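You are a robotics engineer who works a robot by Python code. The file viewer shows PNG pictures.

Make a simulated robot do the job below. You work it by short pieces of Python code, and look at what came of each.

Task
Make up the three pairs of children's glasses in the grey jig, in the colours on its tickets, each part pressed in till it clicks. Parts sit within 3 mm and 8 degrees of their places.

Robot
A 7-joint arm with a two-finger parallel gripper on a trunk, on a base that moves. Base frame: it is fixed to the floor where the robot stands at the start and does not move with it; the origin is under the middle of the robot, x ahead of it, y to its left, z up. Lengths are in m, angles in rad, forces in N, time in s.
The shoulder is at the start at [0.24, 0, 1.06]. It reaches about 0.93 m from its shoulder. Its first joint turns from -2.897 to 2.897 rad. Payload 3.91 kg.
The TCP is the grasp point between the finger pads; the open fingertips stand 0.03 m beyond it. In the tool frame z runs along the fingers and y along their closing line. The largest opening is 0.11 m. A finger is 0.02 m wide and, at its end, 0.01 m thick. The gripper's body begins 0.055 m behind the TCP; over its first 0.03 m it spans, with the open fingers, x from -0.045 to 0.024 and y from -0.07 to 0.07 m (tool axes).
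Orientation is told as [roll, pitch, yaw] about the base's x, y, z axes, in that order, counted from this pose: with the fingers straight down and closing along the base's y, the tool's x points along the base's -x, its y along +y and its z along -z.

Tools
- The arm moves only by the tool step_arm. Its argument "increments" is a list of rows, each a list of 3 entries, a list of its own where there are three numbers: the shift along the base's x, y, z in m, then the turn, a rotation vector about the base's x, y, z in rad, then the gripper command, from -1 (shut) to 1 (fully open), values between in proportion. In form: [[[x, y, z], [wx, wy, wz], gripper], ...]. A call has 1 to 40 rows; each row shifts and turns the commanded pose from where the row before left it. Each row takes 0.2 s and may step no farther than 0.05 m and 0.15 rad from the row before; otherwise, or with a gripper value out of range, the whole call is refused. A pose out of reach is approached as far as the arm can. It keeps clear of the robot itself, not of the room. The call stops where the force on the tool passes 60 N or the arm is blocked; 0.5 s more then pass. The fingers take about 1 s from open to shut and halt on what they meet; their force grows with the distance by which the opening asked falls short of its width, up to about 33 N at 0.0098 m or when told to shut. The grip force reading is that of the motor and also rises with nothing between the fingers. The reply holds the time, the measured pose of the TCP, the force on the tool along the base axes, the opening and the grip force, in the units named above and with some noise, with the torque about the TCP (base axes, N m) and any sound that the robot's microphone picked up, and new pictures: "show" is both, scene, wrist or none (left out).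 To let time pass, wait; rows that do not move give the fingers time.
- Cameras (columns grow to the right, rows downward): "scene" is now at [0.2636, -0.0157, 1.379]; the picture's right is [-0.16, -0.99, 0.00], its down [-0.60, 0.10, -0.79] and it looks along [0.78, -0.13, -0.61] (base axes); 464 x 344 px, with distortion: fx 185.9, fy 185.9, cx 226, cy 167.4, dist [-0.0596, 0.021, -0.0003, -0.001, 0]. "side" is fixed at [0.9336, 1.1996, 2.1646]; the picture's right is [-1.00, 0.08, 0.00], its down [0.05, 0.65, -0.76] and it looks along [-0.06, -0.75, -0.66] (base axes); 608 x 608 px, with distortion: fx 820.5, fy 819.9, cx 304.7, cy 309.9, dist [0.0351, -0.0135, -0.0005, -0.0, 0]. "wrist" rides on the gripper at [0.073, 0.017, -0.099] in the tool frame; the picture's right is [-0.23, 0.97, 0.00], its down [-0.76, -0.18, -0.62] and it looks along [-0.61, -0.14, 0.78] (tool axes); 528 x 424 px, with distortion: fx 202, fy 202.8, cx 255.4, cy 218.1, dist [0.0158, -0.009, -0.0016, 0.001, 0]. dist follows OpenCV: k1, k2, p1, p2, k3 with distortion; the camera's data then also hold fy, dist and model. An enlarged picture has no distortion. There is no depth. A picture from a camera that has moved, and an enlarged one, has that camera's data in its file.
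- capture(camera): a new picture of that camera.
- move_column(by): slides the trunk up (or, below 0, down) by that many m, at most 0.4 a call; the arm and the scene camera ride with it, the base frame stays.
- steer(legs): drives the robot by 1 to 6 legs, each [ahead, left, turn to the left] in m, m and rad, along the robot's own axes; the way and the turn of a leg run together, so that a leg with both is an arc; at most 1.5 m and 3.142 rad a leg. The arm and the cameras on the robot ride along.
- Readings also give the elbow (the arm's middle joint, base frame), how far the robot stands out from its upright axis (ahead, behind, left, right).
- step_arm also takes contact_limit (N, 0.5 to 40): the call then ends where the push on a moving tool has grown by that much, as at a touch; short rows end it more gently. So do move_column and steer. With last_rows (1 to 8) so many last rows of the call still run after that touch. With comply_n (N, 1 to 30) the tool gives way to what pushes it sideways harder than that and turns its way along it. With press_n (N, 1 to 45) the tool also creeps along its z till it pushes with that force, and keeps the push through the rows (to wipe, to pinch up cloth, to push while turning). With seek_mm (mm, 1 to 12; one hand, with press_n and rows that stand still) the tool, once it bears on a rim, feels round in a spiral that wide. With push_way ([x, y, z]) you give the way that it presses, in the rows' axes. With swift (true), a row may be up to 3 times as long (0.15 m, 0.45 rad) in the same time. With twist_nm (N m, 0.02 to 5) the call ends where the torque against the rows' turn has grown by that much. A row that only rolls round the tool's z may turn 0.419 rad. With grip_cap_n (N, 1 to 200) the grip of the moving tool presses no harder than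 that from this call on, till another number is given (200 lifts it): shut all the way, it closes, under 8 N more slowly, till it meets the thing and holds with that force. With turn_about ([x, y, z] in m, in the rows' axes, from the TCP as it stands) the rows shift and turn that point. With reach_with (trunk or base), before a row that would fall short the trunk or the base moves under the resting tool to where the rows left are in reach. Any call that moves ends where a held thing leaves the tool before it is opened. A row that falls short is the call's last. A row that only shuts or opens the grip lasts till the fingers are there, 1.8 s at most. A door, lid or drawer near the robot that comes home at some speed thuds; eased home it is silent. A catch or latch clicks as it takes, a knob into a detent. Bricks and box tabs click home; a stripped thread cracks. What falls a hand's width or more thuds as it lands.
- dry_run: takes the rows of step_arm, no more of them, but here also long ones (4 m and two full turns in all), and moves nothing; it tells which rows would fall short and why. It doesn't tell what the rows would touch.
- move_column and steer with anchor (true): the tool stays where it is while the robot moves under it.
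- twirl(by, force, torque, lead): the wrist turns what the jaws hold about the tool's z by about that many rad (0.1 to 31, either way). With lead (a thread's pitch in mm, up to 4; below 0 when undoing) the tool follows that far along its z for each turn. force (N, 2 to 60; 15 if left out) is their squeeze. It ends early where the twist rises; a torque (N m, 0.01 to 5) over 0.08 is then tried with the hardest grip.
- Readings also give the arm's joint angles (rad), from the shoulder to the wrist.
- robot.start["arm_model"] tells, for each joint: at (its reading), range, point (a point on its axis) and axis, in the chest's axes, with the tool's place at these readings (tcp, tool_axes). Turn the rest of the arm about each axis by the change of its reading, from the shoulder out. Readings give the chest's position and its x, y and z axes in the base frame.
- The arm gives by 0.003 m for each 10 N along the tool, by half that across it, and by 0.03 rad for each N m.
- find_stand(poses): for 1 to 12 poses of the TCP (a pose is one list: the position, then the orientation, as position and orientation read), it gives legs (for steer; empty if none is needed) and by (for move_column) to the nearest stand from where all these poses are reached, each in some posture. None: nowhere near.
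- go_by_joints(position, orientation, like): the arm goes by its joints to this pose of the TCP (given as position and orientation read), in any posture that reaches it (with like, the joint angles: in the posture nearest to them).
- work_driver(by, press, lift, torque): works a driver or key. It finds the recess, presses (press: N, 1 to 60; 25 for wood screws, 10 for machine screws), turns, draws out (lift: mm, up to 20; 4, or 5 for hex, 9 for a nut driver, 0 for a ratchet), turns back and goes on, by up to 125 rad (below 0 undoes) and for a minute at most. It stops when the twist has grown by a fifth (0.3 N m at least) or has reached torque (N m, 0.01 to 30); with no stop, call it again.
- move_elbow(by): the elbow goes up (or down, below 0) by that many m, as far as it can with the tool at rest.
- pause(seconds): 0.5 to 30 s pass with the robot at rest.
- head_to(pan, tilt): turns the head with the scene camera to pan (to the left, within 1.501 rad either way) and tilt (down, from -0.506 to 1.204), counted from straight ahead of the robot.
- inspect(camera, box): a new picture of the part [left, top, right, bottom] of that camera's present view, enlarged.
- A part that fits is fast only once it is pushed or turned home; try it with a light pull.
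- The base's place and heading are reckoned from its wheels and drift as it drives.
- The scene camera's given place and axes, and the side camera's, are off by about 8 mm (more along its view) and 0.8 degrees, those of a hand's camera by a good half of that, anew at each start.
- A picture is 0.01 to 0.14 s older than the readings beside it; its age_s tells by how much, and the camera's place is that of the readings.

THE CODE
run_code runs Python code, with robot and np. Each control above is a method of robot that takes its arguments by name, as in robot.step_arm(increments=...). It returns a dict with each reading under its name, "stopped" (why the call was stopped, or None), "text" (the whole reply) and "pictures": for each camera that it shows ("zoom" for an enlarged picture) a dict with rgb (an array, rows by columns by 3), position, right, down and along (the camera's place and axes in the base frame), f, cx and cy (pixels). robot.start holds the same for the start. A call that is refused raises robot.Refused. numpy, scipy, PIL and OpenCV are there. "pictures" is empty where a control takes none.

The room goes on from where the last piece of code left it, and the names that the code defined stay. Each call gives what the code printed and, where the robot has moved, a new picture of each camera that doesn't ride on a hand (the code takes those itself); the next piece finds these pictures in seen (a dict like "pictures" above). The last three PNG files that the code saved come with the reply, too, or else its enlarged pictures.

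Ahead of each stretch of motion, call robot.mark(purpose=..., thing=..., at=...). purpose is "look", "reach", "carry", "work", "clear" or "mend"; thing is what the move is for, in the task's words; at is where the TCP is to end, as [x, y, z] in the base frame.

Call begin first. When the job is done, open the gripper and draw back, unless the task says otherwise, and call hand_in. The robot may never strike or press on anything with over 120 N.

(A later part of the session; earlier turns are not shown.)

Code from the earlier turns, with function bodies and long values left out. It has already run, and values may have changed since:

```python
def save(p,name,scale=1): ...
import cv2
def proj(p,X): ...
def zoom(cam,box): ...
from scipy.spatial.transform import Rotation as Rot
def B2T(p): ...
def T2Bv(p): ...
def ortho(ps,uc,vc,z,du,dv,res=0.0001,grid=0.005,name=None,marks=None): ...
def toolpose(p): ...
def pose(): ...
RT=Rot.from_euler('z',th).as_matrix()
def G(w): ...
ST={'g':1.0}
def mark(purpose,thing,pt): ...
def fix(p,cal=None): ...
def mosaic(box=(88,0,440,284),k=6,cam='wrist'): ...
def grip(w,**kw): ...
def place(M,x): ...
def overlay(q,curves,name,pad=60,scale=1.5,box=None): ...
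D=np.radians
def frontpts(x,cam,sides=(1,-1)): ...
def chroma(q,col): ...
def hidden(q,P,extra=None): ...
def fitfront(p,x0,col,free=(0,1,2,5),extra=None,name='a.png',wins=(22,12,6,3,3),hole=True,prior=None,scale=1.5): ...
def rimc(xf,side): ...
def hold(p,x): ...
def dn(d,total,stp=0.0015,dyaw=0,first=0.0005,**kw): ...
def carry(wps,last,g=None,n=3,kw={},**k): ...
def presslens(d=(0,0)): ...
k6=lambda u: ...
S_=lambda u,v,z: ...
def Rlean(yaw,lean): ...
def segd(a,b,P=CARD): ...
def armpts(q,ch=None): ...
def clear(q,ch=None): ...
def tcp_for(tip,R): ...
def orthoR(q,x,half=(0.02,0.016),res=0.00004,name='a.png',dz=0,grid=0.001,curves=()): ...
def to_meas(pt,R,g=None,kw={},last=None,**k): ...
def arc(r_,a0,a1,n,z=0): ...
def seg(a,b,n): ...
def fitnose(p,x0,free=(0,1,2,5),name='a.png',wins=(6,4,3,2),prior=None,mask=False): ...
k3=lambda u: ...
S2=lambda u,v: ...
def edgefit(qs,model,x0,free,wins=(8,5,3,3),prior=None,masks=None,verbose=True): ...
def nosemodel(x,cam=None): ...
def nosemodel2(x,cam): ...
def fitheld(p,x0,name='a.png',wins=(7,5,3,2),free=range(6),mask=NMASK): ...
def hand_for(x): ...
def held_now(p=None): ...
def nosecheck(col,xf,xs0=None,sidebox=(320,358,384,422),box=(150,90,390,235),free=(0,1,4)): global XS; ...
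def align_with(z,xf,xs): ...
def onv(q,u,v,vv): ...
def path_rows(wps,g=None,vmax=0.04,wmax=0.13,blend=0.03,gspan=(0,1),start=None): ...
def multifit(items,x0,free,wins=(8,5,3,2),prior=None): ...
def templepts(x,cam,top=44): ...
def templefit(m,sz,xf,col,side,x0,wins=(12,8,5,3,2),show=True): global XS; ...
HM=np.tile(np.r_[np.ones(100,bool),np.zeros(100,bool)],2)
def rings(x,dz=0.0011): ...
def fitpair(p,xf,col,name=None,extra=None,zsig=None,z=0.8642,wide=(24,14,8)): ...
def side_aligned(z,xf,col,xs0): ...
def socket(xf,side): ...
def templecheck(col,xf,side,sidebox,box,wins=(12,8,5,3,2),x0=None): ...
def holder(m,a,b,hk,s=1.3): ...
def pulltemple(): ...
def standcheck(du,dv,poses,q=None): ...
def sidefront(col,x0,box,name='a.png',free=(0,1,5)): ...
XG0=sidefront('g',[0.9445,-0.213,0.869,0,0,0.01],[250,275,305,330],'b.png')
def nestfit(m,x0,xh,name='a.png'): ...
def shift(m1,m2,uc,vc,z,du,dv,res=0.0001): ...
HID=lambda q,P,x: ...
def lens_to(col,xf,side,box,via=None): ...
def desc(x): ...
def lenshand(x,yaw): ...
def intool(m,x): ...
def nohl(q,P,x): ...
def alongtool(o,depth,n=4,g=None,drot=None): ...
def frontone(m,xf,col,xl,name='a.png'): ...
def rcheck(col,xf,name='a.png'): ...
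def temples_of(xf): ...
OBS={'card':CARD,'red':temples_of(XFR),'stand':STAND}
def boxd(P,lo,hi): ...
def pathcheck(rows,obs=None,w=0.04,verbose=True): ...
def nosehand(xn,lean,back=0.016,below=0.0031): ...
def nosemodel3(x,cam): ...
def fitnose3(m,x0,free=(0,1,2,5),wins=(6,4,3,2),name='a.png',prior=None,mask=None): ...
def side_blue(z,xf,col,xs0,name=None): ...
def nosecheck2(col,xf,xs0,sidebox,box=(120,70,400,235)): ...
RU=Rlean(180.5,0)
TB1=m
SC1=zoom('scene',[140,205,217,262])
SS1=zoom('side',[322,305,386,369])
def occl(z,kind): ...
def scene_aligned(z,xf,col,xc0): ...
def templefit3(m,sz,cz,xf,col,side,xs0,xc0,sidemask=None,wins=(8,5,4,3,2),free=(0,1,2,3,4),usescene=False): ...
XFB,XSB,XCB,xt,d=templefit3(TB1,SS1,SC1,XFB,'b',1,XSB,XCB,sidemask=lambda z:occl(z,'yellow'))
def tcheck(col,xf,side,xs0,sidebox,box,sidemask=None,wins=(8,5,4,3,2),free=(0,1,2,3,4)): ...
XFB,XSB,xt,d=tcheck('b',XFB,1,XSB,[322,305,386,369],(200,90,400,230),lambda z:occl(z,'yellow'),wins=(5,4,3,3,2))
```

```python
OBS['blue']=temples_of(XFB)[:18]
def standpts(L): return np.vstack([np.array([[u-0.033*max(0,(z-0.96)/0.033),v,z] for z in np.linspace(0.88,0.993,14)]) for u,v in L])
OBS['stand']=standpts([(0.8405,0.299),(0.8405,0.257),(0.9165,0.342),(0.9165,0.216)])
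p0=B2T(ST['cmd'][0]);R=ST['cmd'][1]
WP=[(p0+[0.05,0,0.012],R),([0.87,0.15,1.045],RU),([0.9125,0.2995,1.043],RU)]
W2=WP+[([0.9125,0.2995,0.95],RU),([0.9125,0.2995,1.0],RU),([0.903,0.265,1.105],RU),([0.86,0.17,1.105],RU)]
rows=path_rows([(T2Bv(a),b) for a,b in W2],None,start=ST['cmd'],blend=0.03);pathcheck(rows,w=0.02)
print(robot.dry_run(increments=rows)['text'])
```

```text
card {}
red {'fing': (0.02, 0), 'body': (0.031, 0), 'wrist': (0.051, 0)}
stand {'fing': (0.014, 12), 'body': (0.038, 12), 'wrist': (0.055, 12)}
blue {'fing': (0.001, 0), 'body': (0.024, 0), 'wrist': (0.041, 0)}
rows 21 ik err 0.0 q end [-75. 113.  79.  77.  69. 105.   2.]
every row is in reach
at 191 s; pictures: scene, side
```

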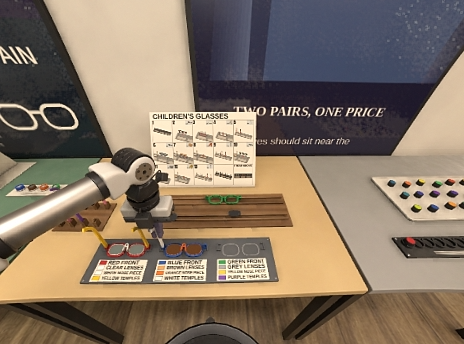

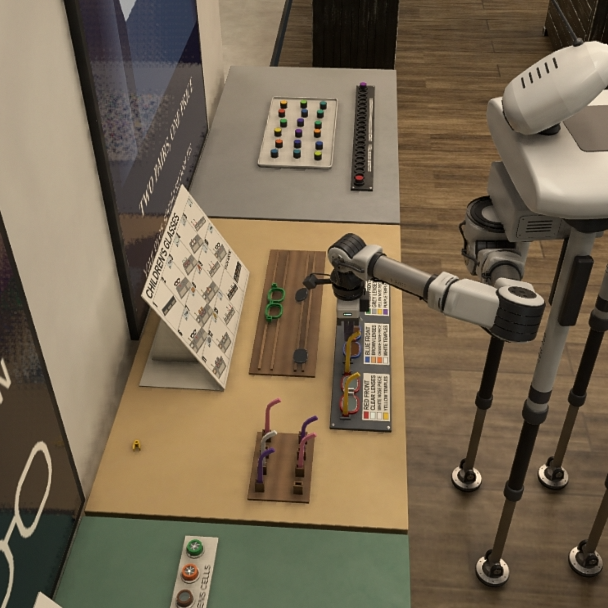

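```python
mark('clear','white temple',p0+[0.04,0,0.01])
grip(0.02)
mark('reach','white temple',[0.9125,0.2995,0.95])
WP[0]=(p0+[0.06,0,0.014],R)
r=carry(WP,[0,0,-0.008],n=2,blend=0.03)
m=mosaic((210,90,310,230));m['w']=r['grip_width'];TW=m;save(m,'a.png',1.3)
```

```text
TCP(tab) [757.3345 -31.1193 955.6175] rpy [   0.1698   -2.5662 -179.4465] F [0.6, -0.5, -0.5] M [-0.01, 0.0, 0.0] w 0.0204 ff 0.1 t 191.3 STOP: None
  >> mean force: [0.01, 0.56, 1.99]
  >> joints allow a turn about the tool's z of: [3.665, -0.698]
   meas-cmd [-0.4468  0.6864 -0.9083] [-0.1488 -0.0878  0.13  ]
TCP(tab) [ 912.9532  299.9897 1033.9882] rpy [  -0.1261    0.1176 -179.4341] F [-0.4, 0.5, 0.3] M [-0.01, 0.03, -0.05] w 0.0204 ff 0.1 t 194.6 STOP: None
  >> joints allow a turn about the tool's z of: [2.443, -3.491]
   meas-cmd [ 0.4532  0.4897 -1.0118] [ 0.1272 -0.1164  0.066 ]
at 195 s; pictures: scene, side, a.png
```

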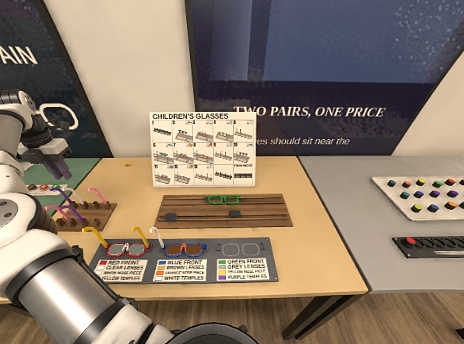

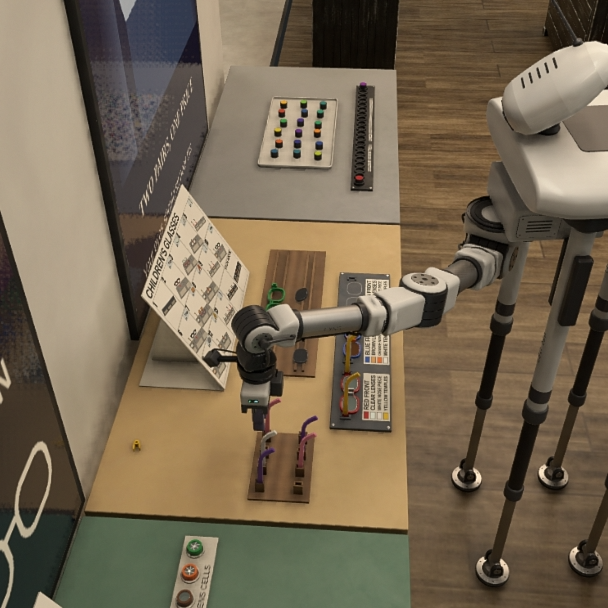

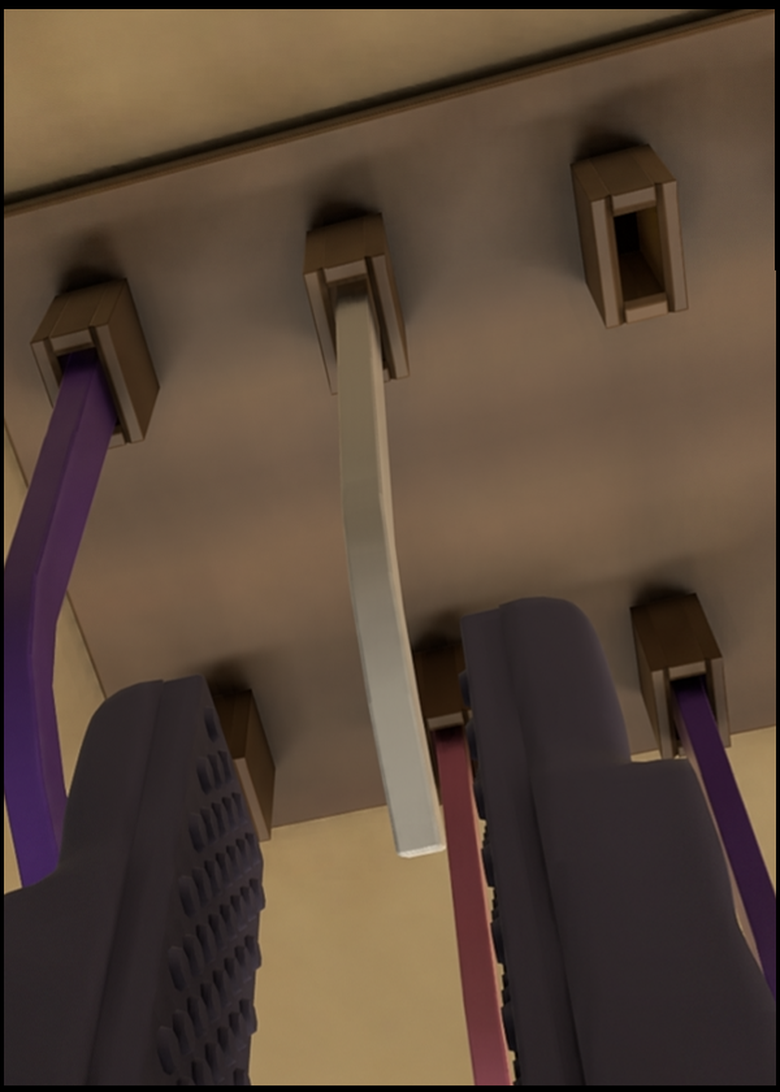

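```python
c,k_=holder(TW,(304,273),(386,255),(420,851))
r=to_meas([c[0]-0.0045,c[1],0.95],None,G(0.018),last=[0,0,-0.012])
m=mosaic((210,90,310,230));m['w']=r['grip_width'];save(m,'a.png',1.0)
```

```text
holder [914.9999 298.8239 884.5   ] width 11.913468978781877 hook [890.7768 298.2754 988.    ]
TCP(tab) [910.4249 299.0127 949.9885] rpy [  -0.164     0.0478 -179.3662] F [0.0, -0.9, -0.9] M [0.02, -0.01, -0.01] w 0.0174 ff 0.0 t 196.1 STOP: None
  >> joints allow a turn about the tool's z of: [2.618, -3.316]
   meas-cmd [ 0.3782  0.6784 -1.0232] [ 0.1645 -0.0462  0.1339]
at 196 s; pictures: scene, side, a.png
```

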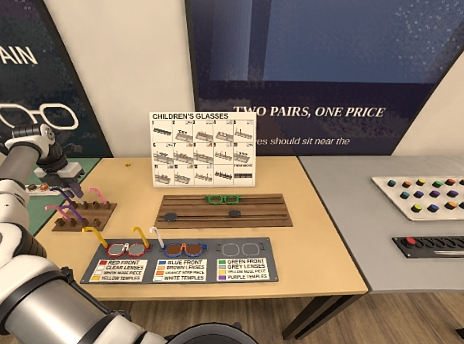

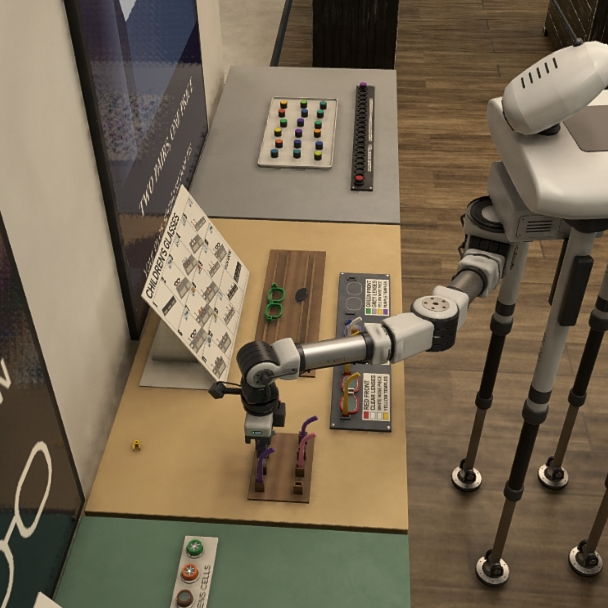

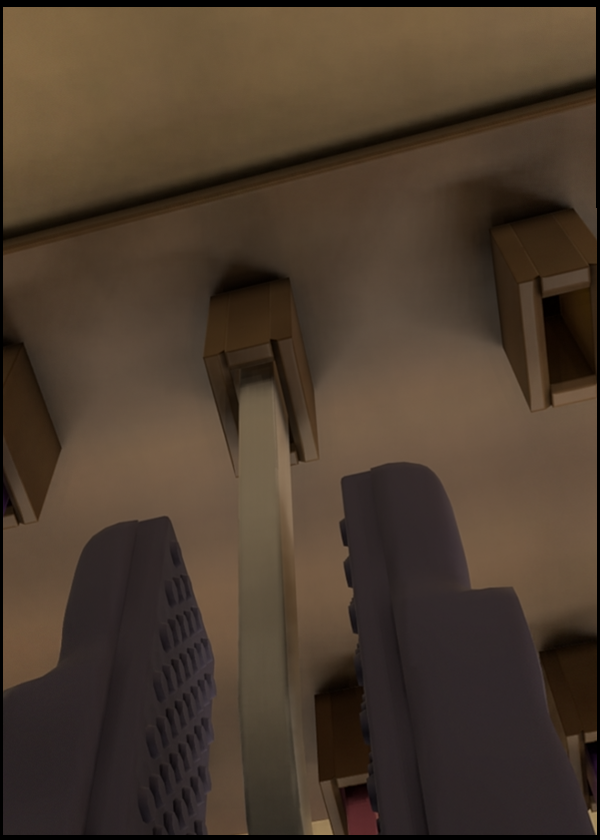

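```python
def heldcheck(rows,obs=None):
    obs=obs or OBS;p,R=ST['cmd'];out={k:(9,0) for k in obs}
    for i,(d,w_,g) in enumerate(rows):
        for _ in range(4):
            p=p+np.array(d)/4;R=Rot.from_rotvec(np.array(w_)/4).as_matrix()@R
            for k,P in obs.items():
                L=(P-B2T(p))@(RT.T@R);b=min(boxd(L,[-0.006,-0.003,-0.03],[0.011,0.003,0.096]),boxd(L,[-0.036,-0.003,-0.045],[0.0,0.003,0.0]))
                if b<out[k][0]: out[k]=(round(float(b),3),i)
    print('held',out)
r=pulltemple()
sk=socket(XFB,-1);pt,Rt_=hand_for(np.r_[sk+[0,0,0.008],0,0,XFB[5]]);p0=B2T(ST['cmd'][0])
WP=[(p0+[0,0,0.02],ST['cmd'][1]),([0.903,0.272,1.108],RU),([0.868,0.17,1.108],RU),([0.815,-0.10,1.005],Rt_),(pt+[0.004,0.003,0.018],Rt_),(pt+[0,0,0.008],Rt_)]
rows=path_rows([(T2Bv(a),b) for a,b in WP],None,start=ST['cmd'],blend=0.03);pathcheck(rows,w=0.005);heldcheck(rows);print(robot.dry_run(increments=rows)['text'])
```

```text
TCP(tab) [910.4315 299.0174 949.9845] rpy [  -0.1691    0.0522 -179.3629] F [-0.7, 0.9, 0.4] M [-0.06, 0.01, -0.02] w 0.0045 ff 32.9 t 196.9 STOP: None
  >> mean force: [-0.16, 0.2, 0.11]
  >> joints allow a turn about the tool's z of: [2.618, -3.316]
   meas-cmd [ 0.3848  0.6831 -1.0273] [ 0.1696 -0.0505  0.1371]
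TCP(tab) [911.9462 298.0856 979.228 ] rpy [  -0.1227    0.0855 -179.401 ] F [-0.2, -1.0, 0.0] M [0.0, -0.01, -0.01] w 0.0045 ff 33.2 t 198.6 STOP: None
  >> joints allow a turn about the tool's z of: [2.443, -3.491]
   meas-cmd [ 1.8995 -0.2486 -1.7838] [ 0.1235 -0.0843  0.0991]
card {}
red {}
stand {'fing': (0.023, 0), 'body': (0.058, 0)}
blue {'fing': (0.058, 13)}
rows 18 ik err 0.0 q end [-73. 115.  77. 134.  61.  83. -53.]
held {'card': (0.204, 9), 'red': (0.068, 11), 'stand': (0.019, 5), 'blue': (0.058, 12)}
every row is in reach
at 199 s; pictures: scene, side
```

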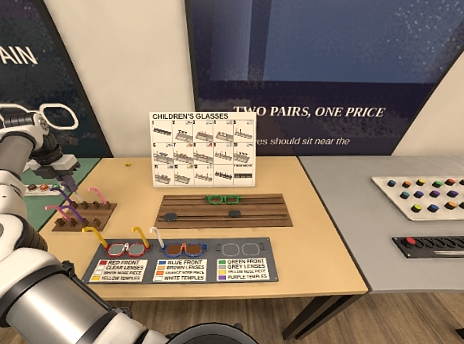

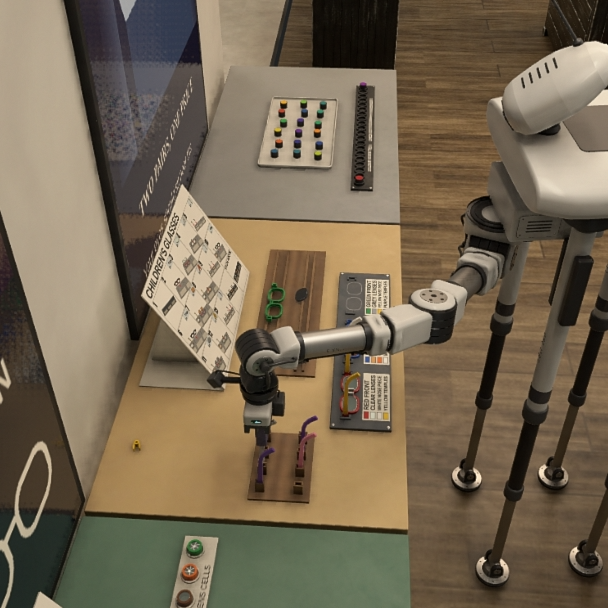

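```python
mark('carry','white temple',pt-[0,0,0.014])
r=carry(WP,[0,0,-0.008],blend=0.03)
XFB,XSB,xt,d=tcheck('b',XFB,-1,XSB,[320,295,392,367],(110,100,320,230),wins=(12,8,5,3,2))
```

```text
TCP(tab) [ 759.7313 -156.252   968.7019] rpy [  -0.1318   -2.4138 -179.4082] F [0.0, -0.7, -0.1] M [0.02, -0.01, -0.01] w 0.0045 ff 32.8 t 203.1 STOP: None
  >> joints allow a turn about the tool's z of: [4.014, -1.047]
   meas-cmd [ 0.5372 -0.0355  0.2949] [ 0.1537 -0.2376  0.2298]
edges [134] med 1.47 x [749.1579 -93.8085 864.2   ] [0.     0.     0.3592] []
edges [129] med 1.0 x [749.1312 -93.8408 864.2   ] [0.     0.     0.9498] []
edges [125, 102] med 0.45 x [749.843  -94.7765 865.9222] [0.     0.     0.7121] []
edges [147] med 0.52 x [735.9271 -84.0793 856.5   ] [ 0.      0.     -0.2203] []
edges [134, 12] med 0.25 x [735.9284 -84.0821 856.5   ] [0.    0.    0.061] []
edges [49, 79] med 0.47 x [ 760.3545 -156.1175  875.1675] [ 0.1518 -0.2389  0.5887] []
edges [53, 79] med 0.22 x [ 760.2986 -156.1581  875.1932] [ 0.14   -0.1824  0.5887] []
socket-tenon [-1.5881 -0.3129 -4.871 ] lean [ 0.14   -0.1824] dyaw 0.12344363382728785
at 203 s; pictures: scene, side, a.png, b.png
```

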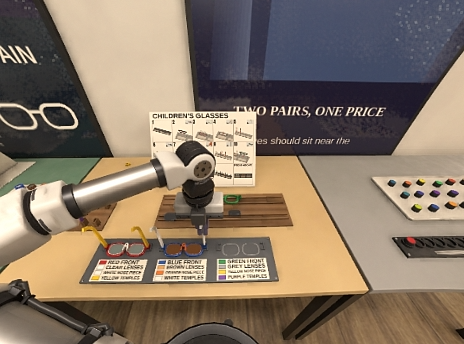

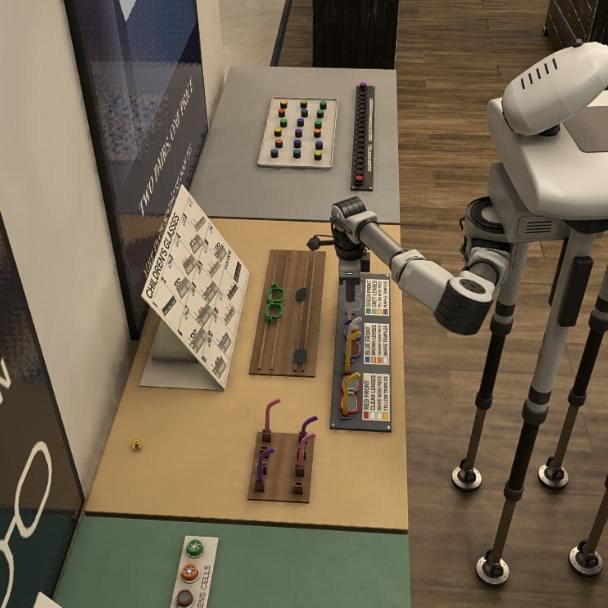

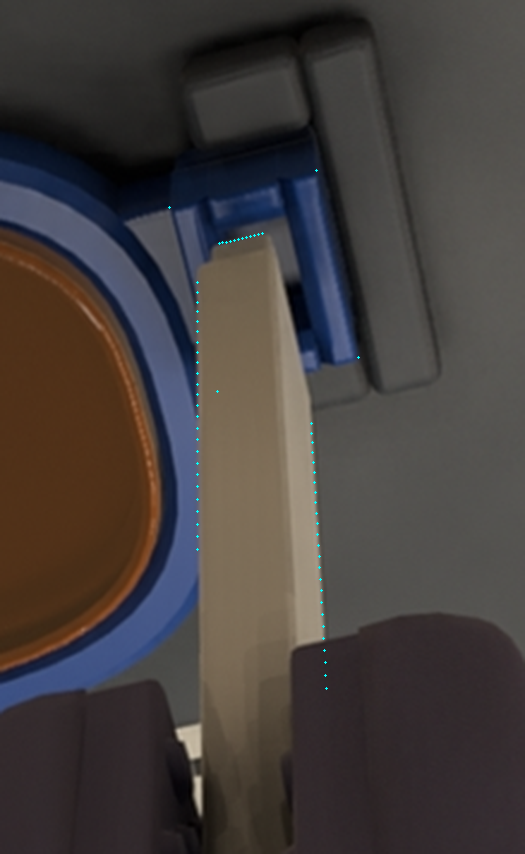

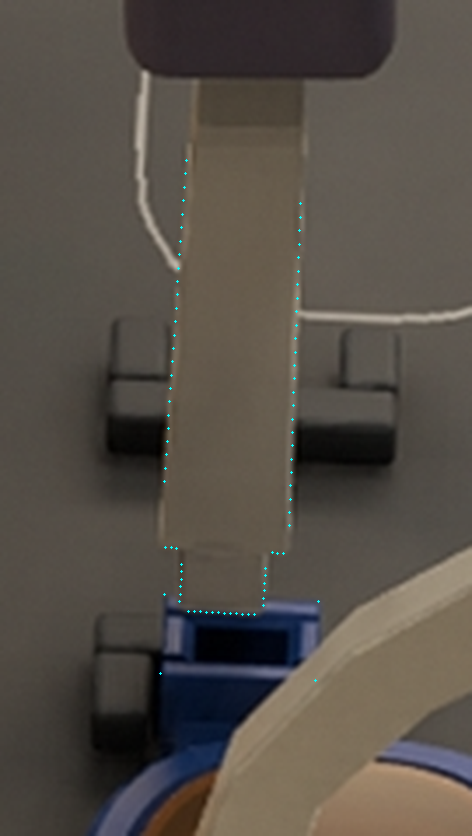

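```python
r=dn(d[:2],0.0029,stp=0.0012,first=0.0008)
XFB,XSB,xt,d=tcheck('b',XFB,-1,XSB,[320,295,392,367],(110,100,320,230),wins=(8,5,4,3,2))
```

```text
TCP(tab) [ 758.8827 -155.1659  965.6394] rpy [  -0.1944   -2.3532 -179.411 ] F [-0.5, 0.2, 0.0] M [0.02, -0.01, -0.01] w 0.0045 ff 33.0 t 203.9 STOP: None
  >> joints allow a turn about the tool's z of: [4.014, -1.047]
   meas-cmd [1.2767 1.3635 0.1324] [ 0.2168 -0.2977  0.2243]
edges [137] med 0.87 x [750.1629 -92.8966 864.2   ] [0.     0.     0.7121] []
edges [130] med 0.93 x [750.1659 -92.9469 864.2   ] [0.    0.    0.796] []
edges [126, 104] med 0.49 x [750.5329 -93.5286 865.178 ] [0.     0.     0.7183] []
edges [146] med 0.24 x [735.9307 -84.1185 856.5   ] [0.    0.    0.061] []
edges [134, 14] med 0.25 x [735.93   -84.0848 856.5   ] [0.     0.     0.0574] []
edges [51, 80] med 0.31 x [ 759.5454 -154.9509  872.0465] [ 0.2026 -0.243   0.583 ] []
edges [52, 80] med 0.29 x [ 759.5445 -154.9478  872.0454] [ 0.2082 -0.3304  0.583 ] []
socket-tenon [-0.1375 -0.2744 -2.4674] lean [ 0.2082 -0.3304] dyaw 0.13528696128716455
at 204 s; pictures: scene, side, a.png, b.png
```

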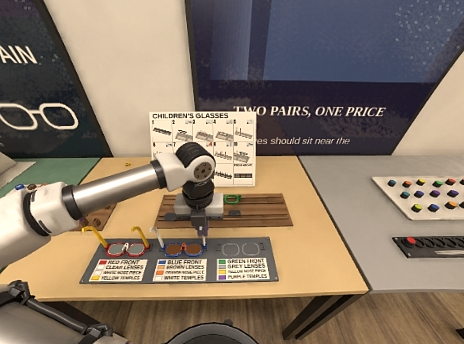

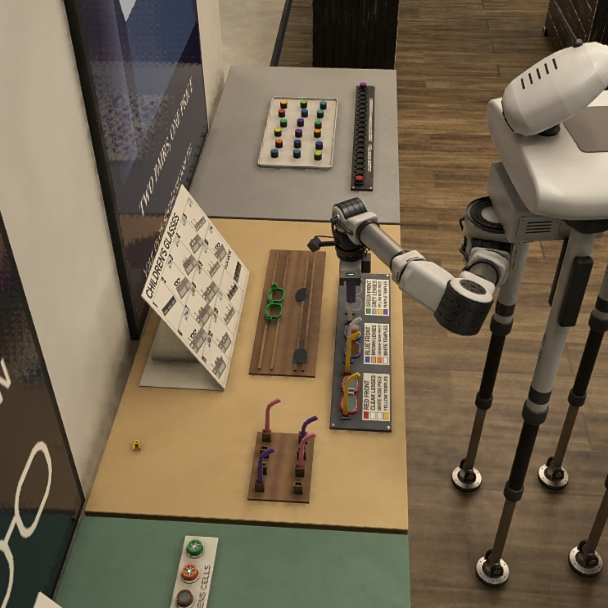

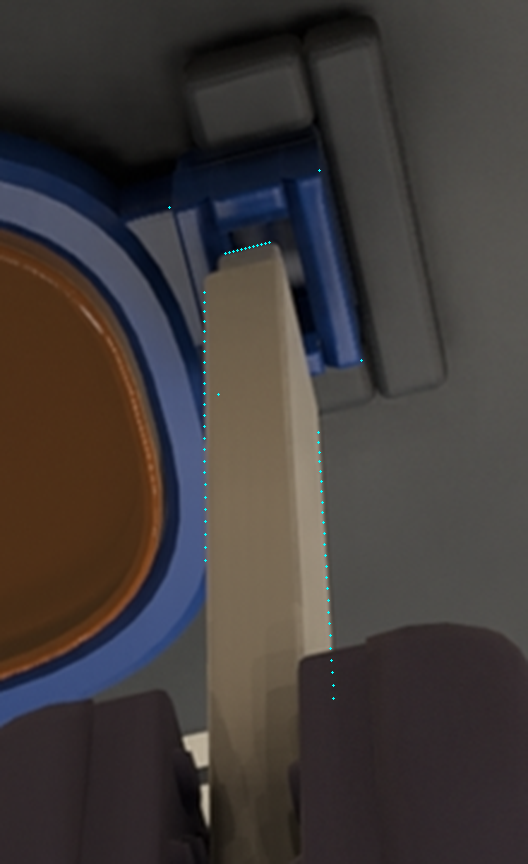

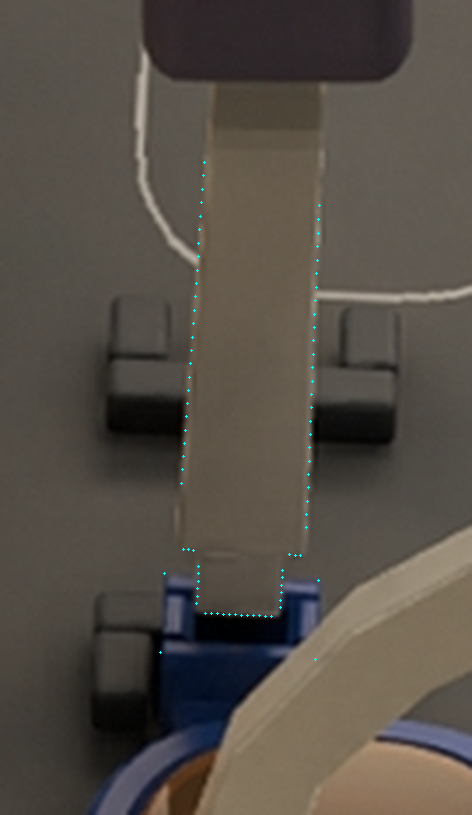

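```python
mark('work','white temple',B2T(pose()[0])+[0,0,-0.008])
r=dn([-0.0001,-0.0003],0.011,stp=.0012,first=.0004,contact_limit=8)
save(zoom('scene',[150,215,237,280]),'b.png',2)
m=mosaic((200,80,480,230));m['w']=r['grip_width'];GN=m;save(m,'a.png',0.8)
```

```text
TCP(tab) [ 757.8258 -157.2989  957.9069] rpy [  -0.0984   -2.3507 -179.3389] F [0.4, -0.3, 1.9] M [0.01, 0.0, 0.0] w 0.0045 ff 32.9 t 206.7 STOP: stopped in row 10: the force on the tool changed by as much as was asked; the commanded pose now lies on the row's line, as far along as the tool got
  >> joints allow a turn about the tool's z of: [4.014, -1.222]
  >> heard: snap
  >> stopped in row 10: the force on the tool changed by as much as was asked; the commanded pose now lies on the row's line, as far along as the tool got
   meas-cmd [0. 0. 0.] [0. 0. 0.]
at 207 s; pictures: scene, side, b.png, a.png
```

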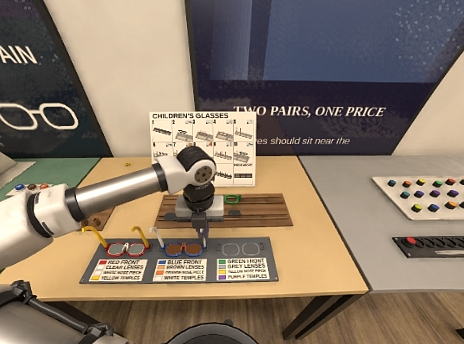

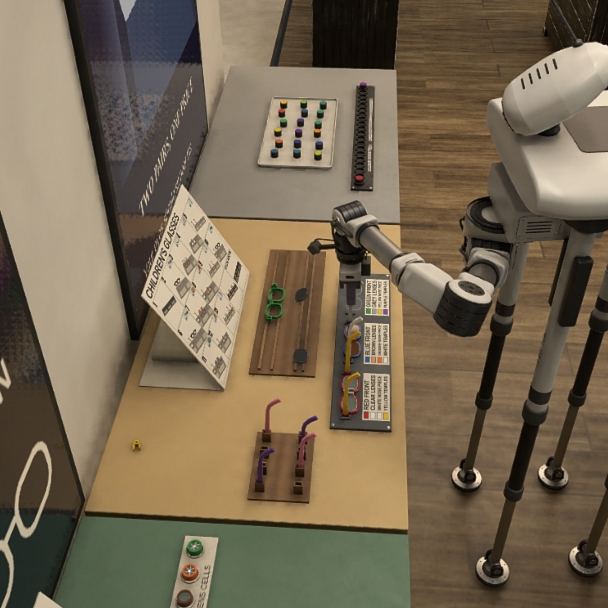

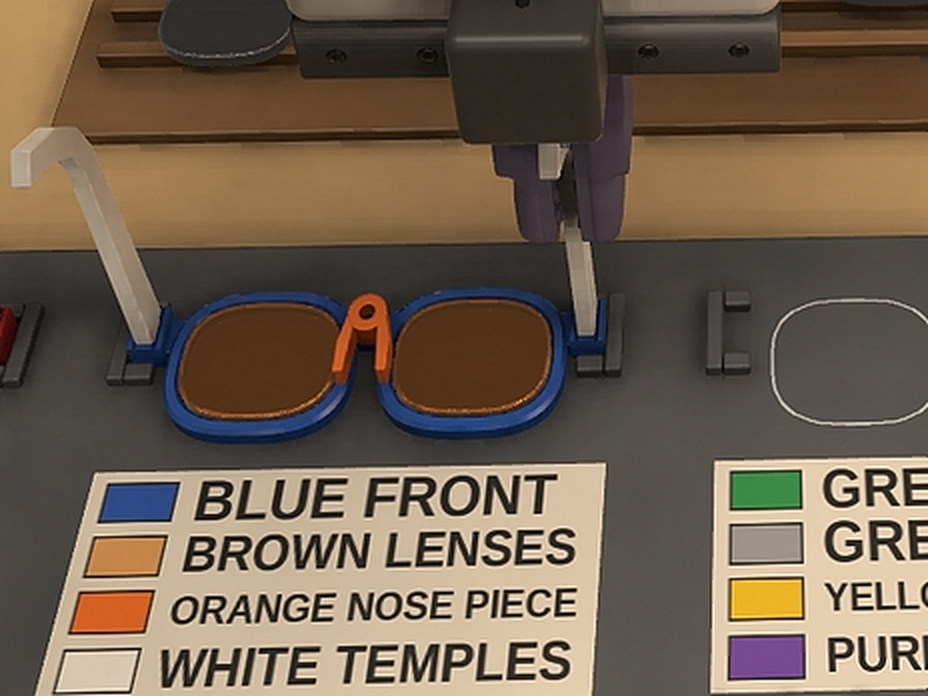

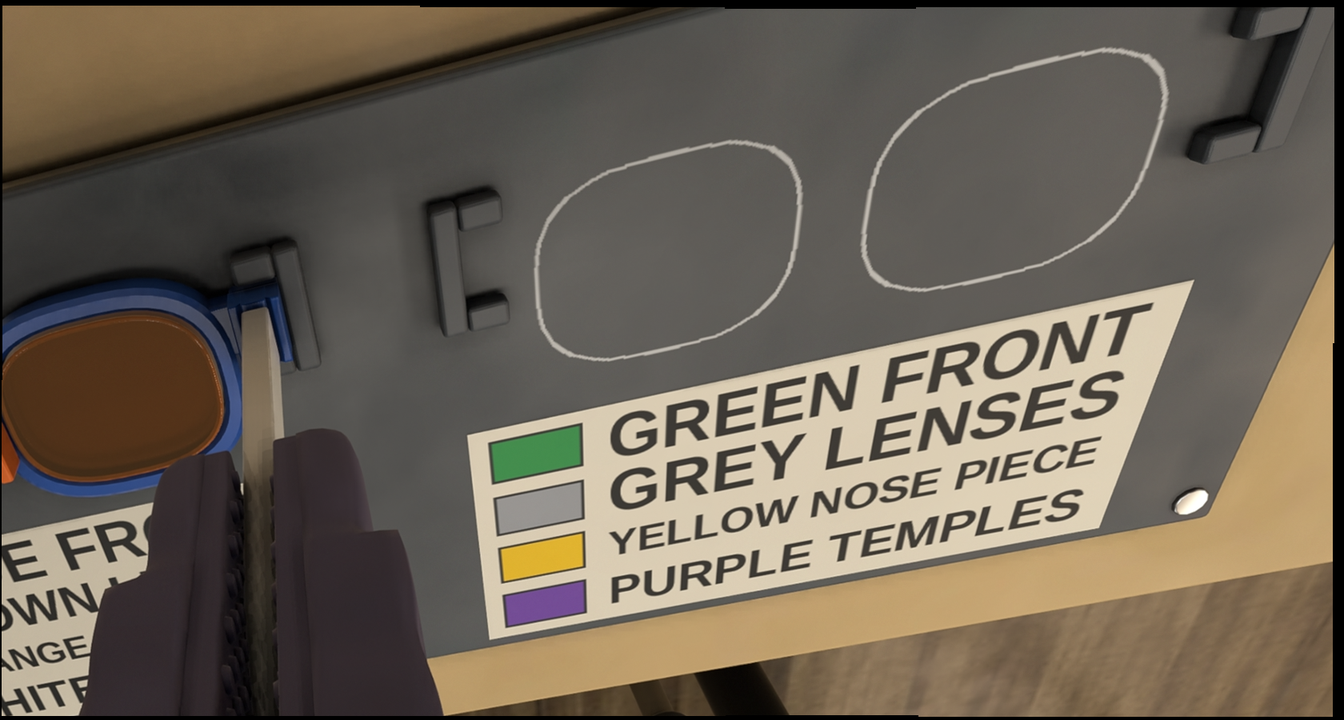

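```python
XNG=nestfit(GN,[0.7512,-0.265,D(0.5)],XFB,name='b.png')
OBS['blue']=temples_of(XFB);OBS['stand']=standpts([(0.8405,0.299),(0.8405,0.257),(0.915,0.341),(0.915,0.215)])
p0=B2T(ST['cmd'][0]);mark('clear','white temple',p0+[0.04,0,0.004])
grip(0.02)
mark('reach','green front',[0.9448,-0.2108,0.8945])
r=carry([(p0+[0.055,0,0.006],ST['cmd'][1]),([0.9448,-0.2108,0.934],RU)],[0,0,-0.008],G(0.034),n=2,gspan=(0.4,1))
m=mosaic((110,30,400,250));m['w']=r['grip_width'];MG=m
XG=fitfront(m,XG0+[0,-0.0018,0,0,0,0],'g',prior=lambda x:[(x[2]-0.869)/0.0005]);print(XG[:3]*1000-B2T(toolpose(m)[0])*1000)
```

```text
nest 200 [ 750.8765 -264.1653] 0.5882649864017959 [24.1699 18.4521] nest-front [   0.3436 -170.6366] -0.13006542793898226
TCP(tab) [ 757.8038 -157.2815  957.9276] rpy [  -0.1062   -2.3643 -179.3419] F [0.2, -0.3, -0.3] M [0.0, 0.01, 0.02] w 0.0206 ff 0.1 t 207.2 STOP: None
  >> mean force: [0.14, 0.21, 0.55]
  >> joints allow a turn about the tool's z of: [4.014, -1.222]
   meas-cmd [-0.0219  0.0174  0.0206] [ 0.0077  0.0137 -0.0033]
TCP(tab) [ 945.6328 -209.2699  925.0981] rpy [   0.2018   -0.2018 -179.9592] F [-0.1, 0.4, 0.0] M [-0.01, -0.02, -0.04] w 0.0336 ff 0.1 t 209.4 STOP: None
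  >> joints allow a turn about the tool's z of: [3.84, -2.094]
   meas-cmd [ 0.8328  1.5301 -0.9019] [-0.2027  0.2008 -0.4588]
edges [197] med 0.53 x [ 944.874  -211.144   870.0856] [0.     0.     0.4171] []
[ -0.7588  -1.8742 -55.0125]
at 209 s; pictures: scene, side, b.png, a.png
```

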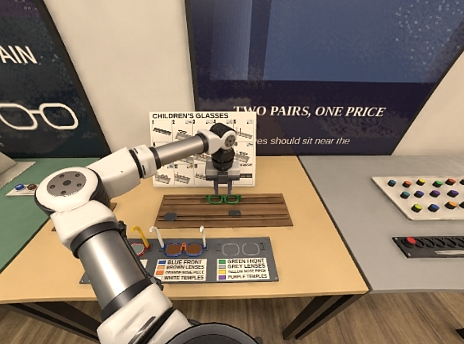

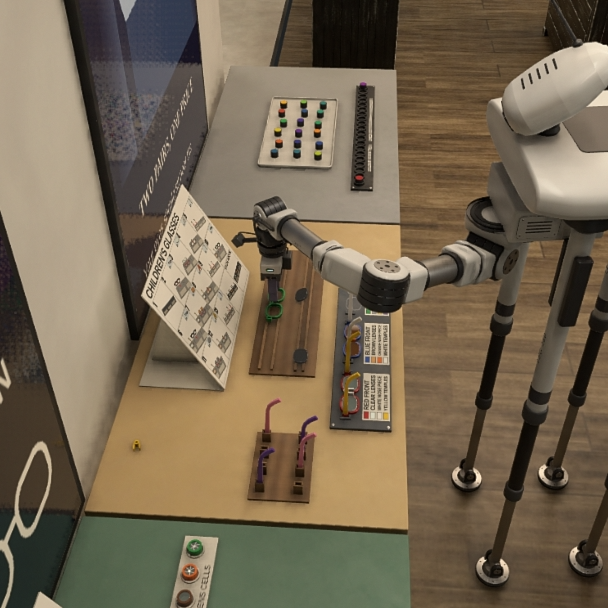

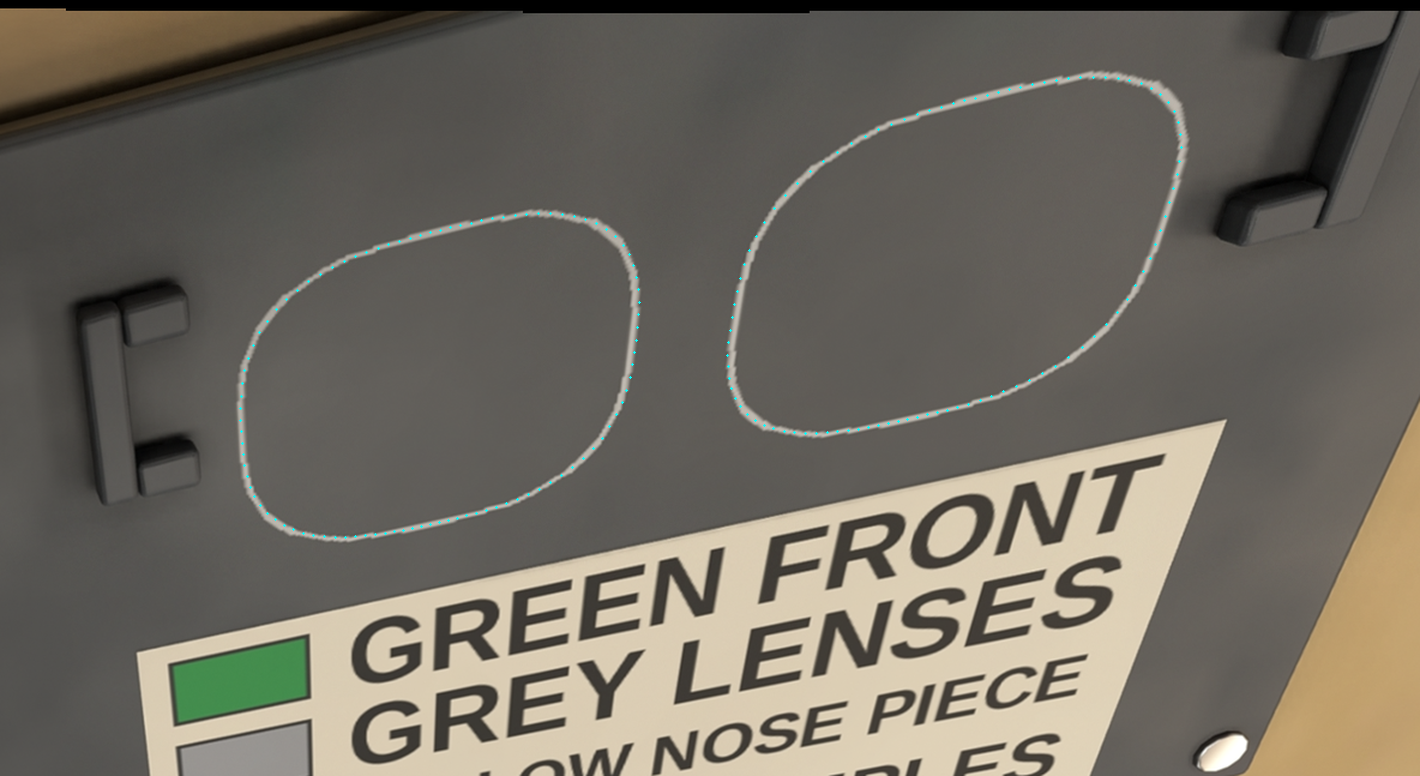

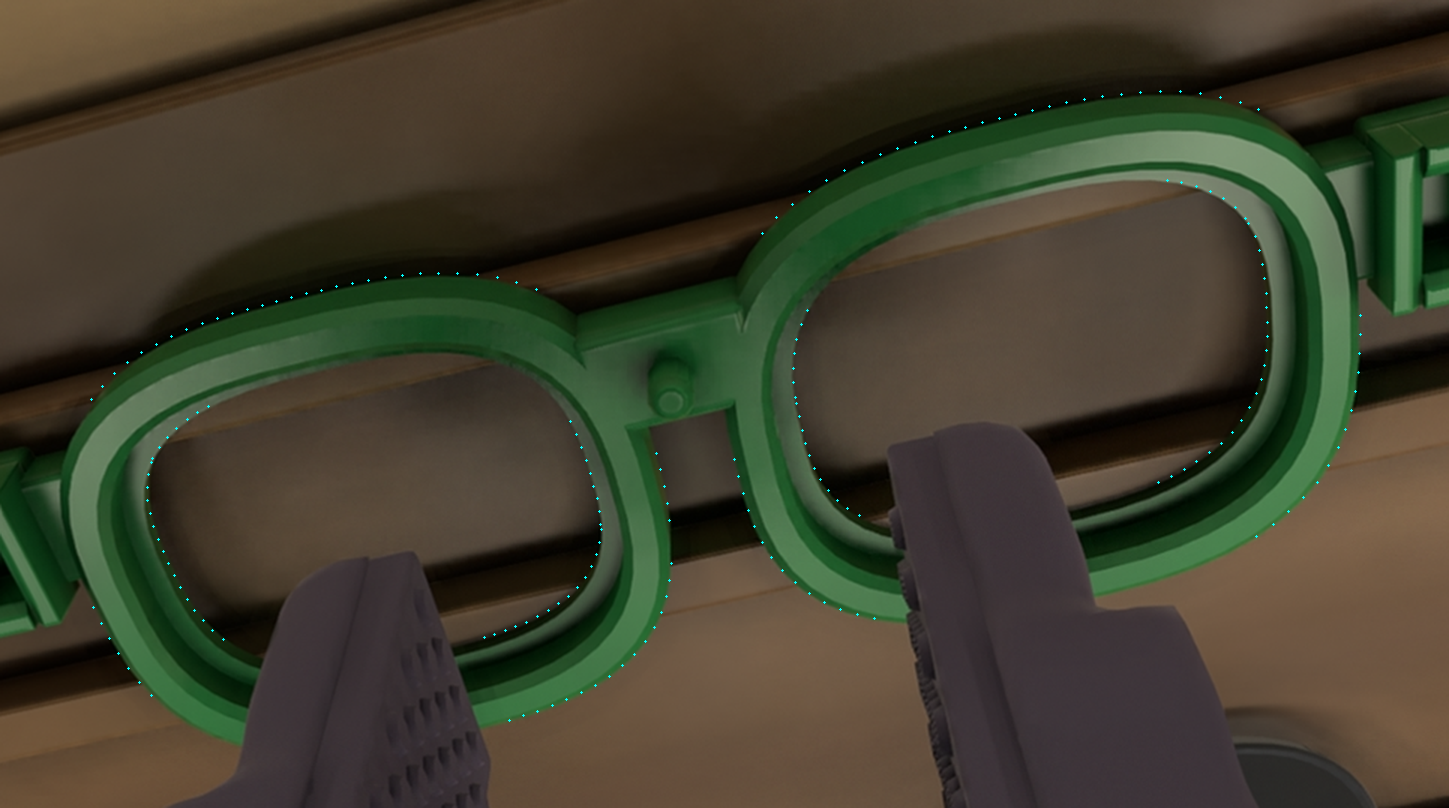

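```python
r=to_meas([XG[0]+0.0003,XG[1],XG[2]+0.0254],None,last=[0,0,-0.008])
m=mosaic((110,30,400,250));m['w']=r['grip_width']
XG=fitfront(m,XG,'g',prior=lambda x:[(x[2]-0.8695)/0.001],wins=(16,8,4,3),name=None);o=XG[:3]-B2T(toolpose(m)[0]);print(o*1000)
if abs(o[2]+0.0255)<0.001 and abs(o[1])<0.0015:
    r=grip(0,grip_cap_n=20)
    m=mosaic((110,30,400,250));m['w']=r['grip_width']
    XG=fitfront(m,XG,'g',prior=lambda x:[(x[2]-0.8695)/0.001],wins=(12,6,3,3),scale=1);print(XG[:3]*1000-B2T(toolpose(m)[0])*1000);hold(m,XG)
```

```text
TCP(tab) [ 944.8641 -210.0829  894.6671] rpy [   0.0049   -0.2103 -179.9327] F [0.3, 0.1, 0.4] M [0.0, 0.02, 0.03] w 0.0336 ff 0.1 t 210.7 STOP: None
  >> joints allow a turn about the tool's z of: [3.84, -2.094]
   meas-cmd [ 0.5229  2.5912 -1.7204] [-0.0059  0.2102 -0.4327]
edges [166] med 0.51 x [ 944.1635 -210.184   868.8379] [0.     0.     0.4691] []
[ -0.7005  -0.101  -25.8292]
TCP(tab) [ 944.7849 -210.0813  894.6552] rpy [  -0.0001   -0.1998 -179.9385] F [0.3, 0.2, -0.7] M [-0.01, -0.01, 0.04] w 0.019 ff 20.0 t 212.0 STOP: None
  >> mean force: [-0.14, 0.03, -0.08]
  >> joints allow a turn about the tool's z of: [3.84, -2.094]
   meas-cmd [ 0.4437  2.5929 -1.7323] [-0.0009  0.1998 -0.4385]
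edges [149] med 0.44 x [ 945.1603 -210.1497  869.3005] [ 0.      0.     -0.1108] []
[  0.3755  -0.0684 -25.3547]
at 212 s; pictures: scene, side, a.png
```

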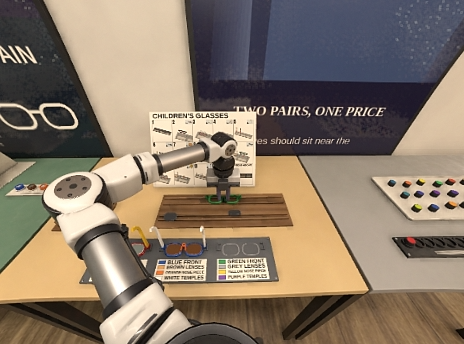

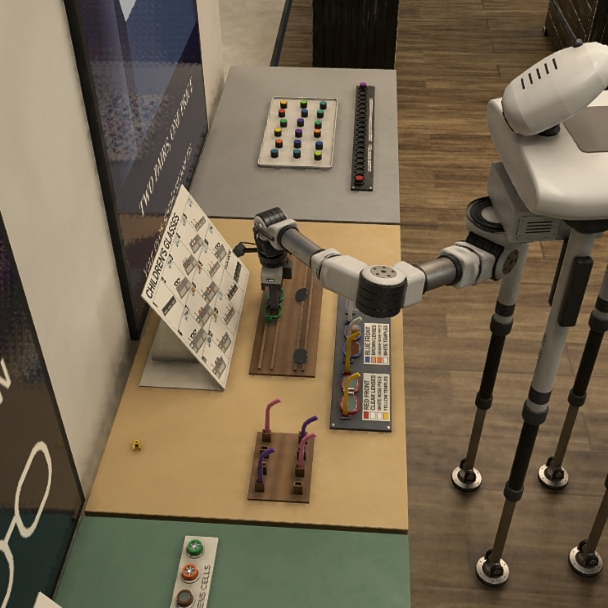

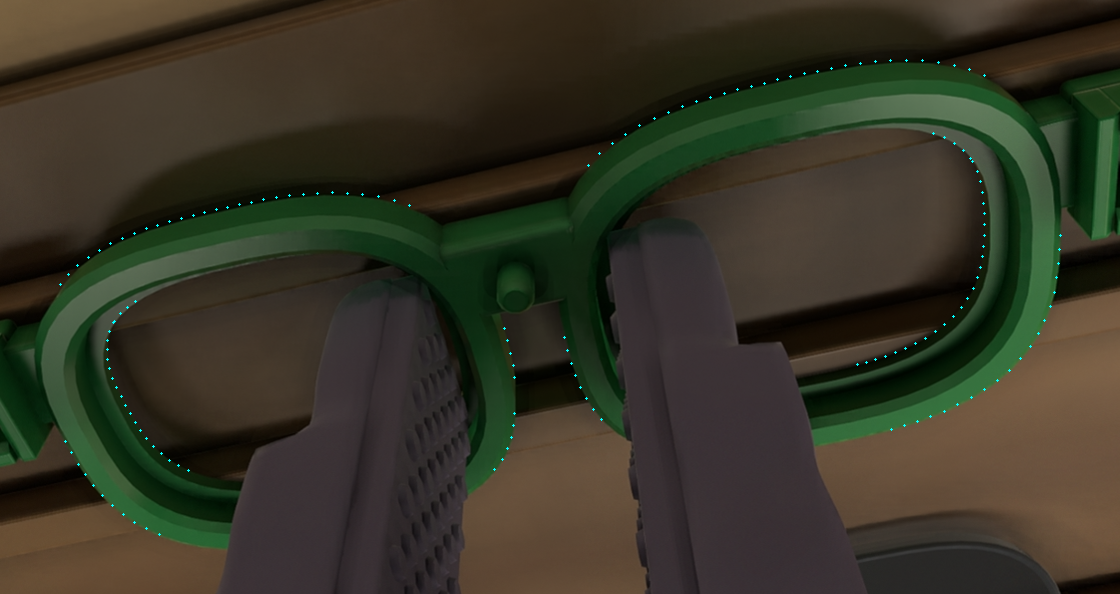

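```python
pt,R=hand_for([XNG[0],XNG[1],0.8642+0.015,0,0,D(0.55)]);p0=B2T(ST['cmd'][0])
WP=[(p0+[0,0,0.032],ST['cmd'][1]),([0.84,-0.258,0.93],R),(pt+[0.005,0,0.02],R),(pt+[0,0,0.008],R)]
rows=path_rows([(T2Bv(a),b) for a,b in WP],None,start=ST['cmd'],blend=0.02);pathcheck(rows,w=0.02)
mark('carry','green front',pt-[0,0,0.015])
r=carry(WP,[0,0,-0.008],blend=0.02)
m=mosaic((60,10,460,260));m['w']=r['grip_width'];MN=m
XH=fitfront(m,held_now(m),'g',prior=lambda x:[(x[2]-held_now(m)[2])/0.0005],wins=(8,5,3,3),name=None)
XN=nestfit(m,[XNG[0],XNG[1],XNG[5]],XH,name=None)
ortho(fix(m),0.751,-0.264,0.858,0.07,0.17,0.0001,name='a.png')
```

```text
card {'cam': (0.044, 0)}
red {}
stand {}
blue {'body': (0.036, 5), 'wrist': (0.058, 7)}
rows 8 ik err 0.0 q end [-52. 108.  84. 140.  74.  80. -79.]
TCP(tab) [ 749.8076 -263.0605  902.8492] rpy [   0.3008   -0.4199 -179.4379] F [0.1, -0.4, 0.1] M [0.0, -0.02, -0.01] w 0.0188 ff 18.9 t 214.7 STOP: None
  >> joints allow a turn about the tool's z of: [4.363, -1.571]
   meas-cmd [-0.6927  1.0407 -1.7055] [-0.3033  0.2167 -0.1586]
edges [161] med 0.47 x [ 749.9055 -263.2314  877.4331] [-0.3015  0.2192  0.5036] []
nest 99 [ 750.8587 -263.4321] 0.4874215368887081 [23.9496 18.3764] nest-front [ 0.9532 -0.2007] -0.016210967828512116
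at 215 s; pictures: scene, side, a.png
```

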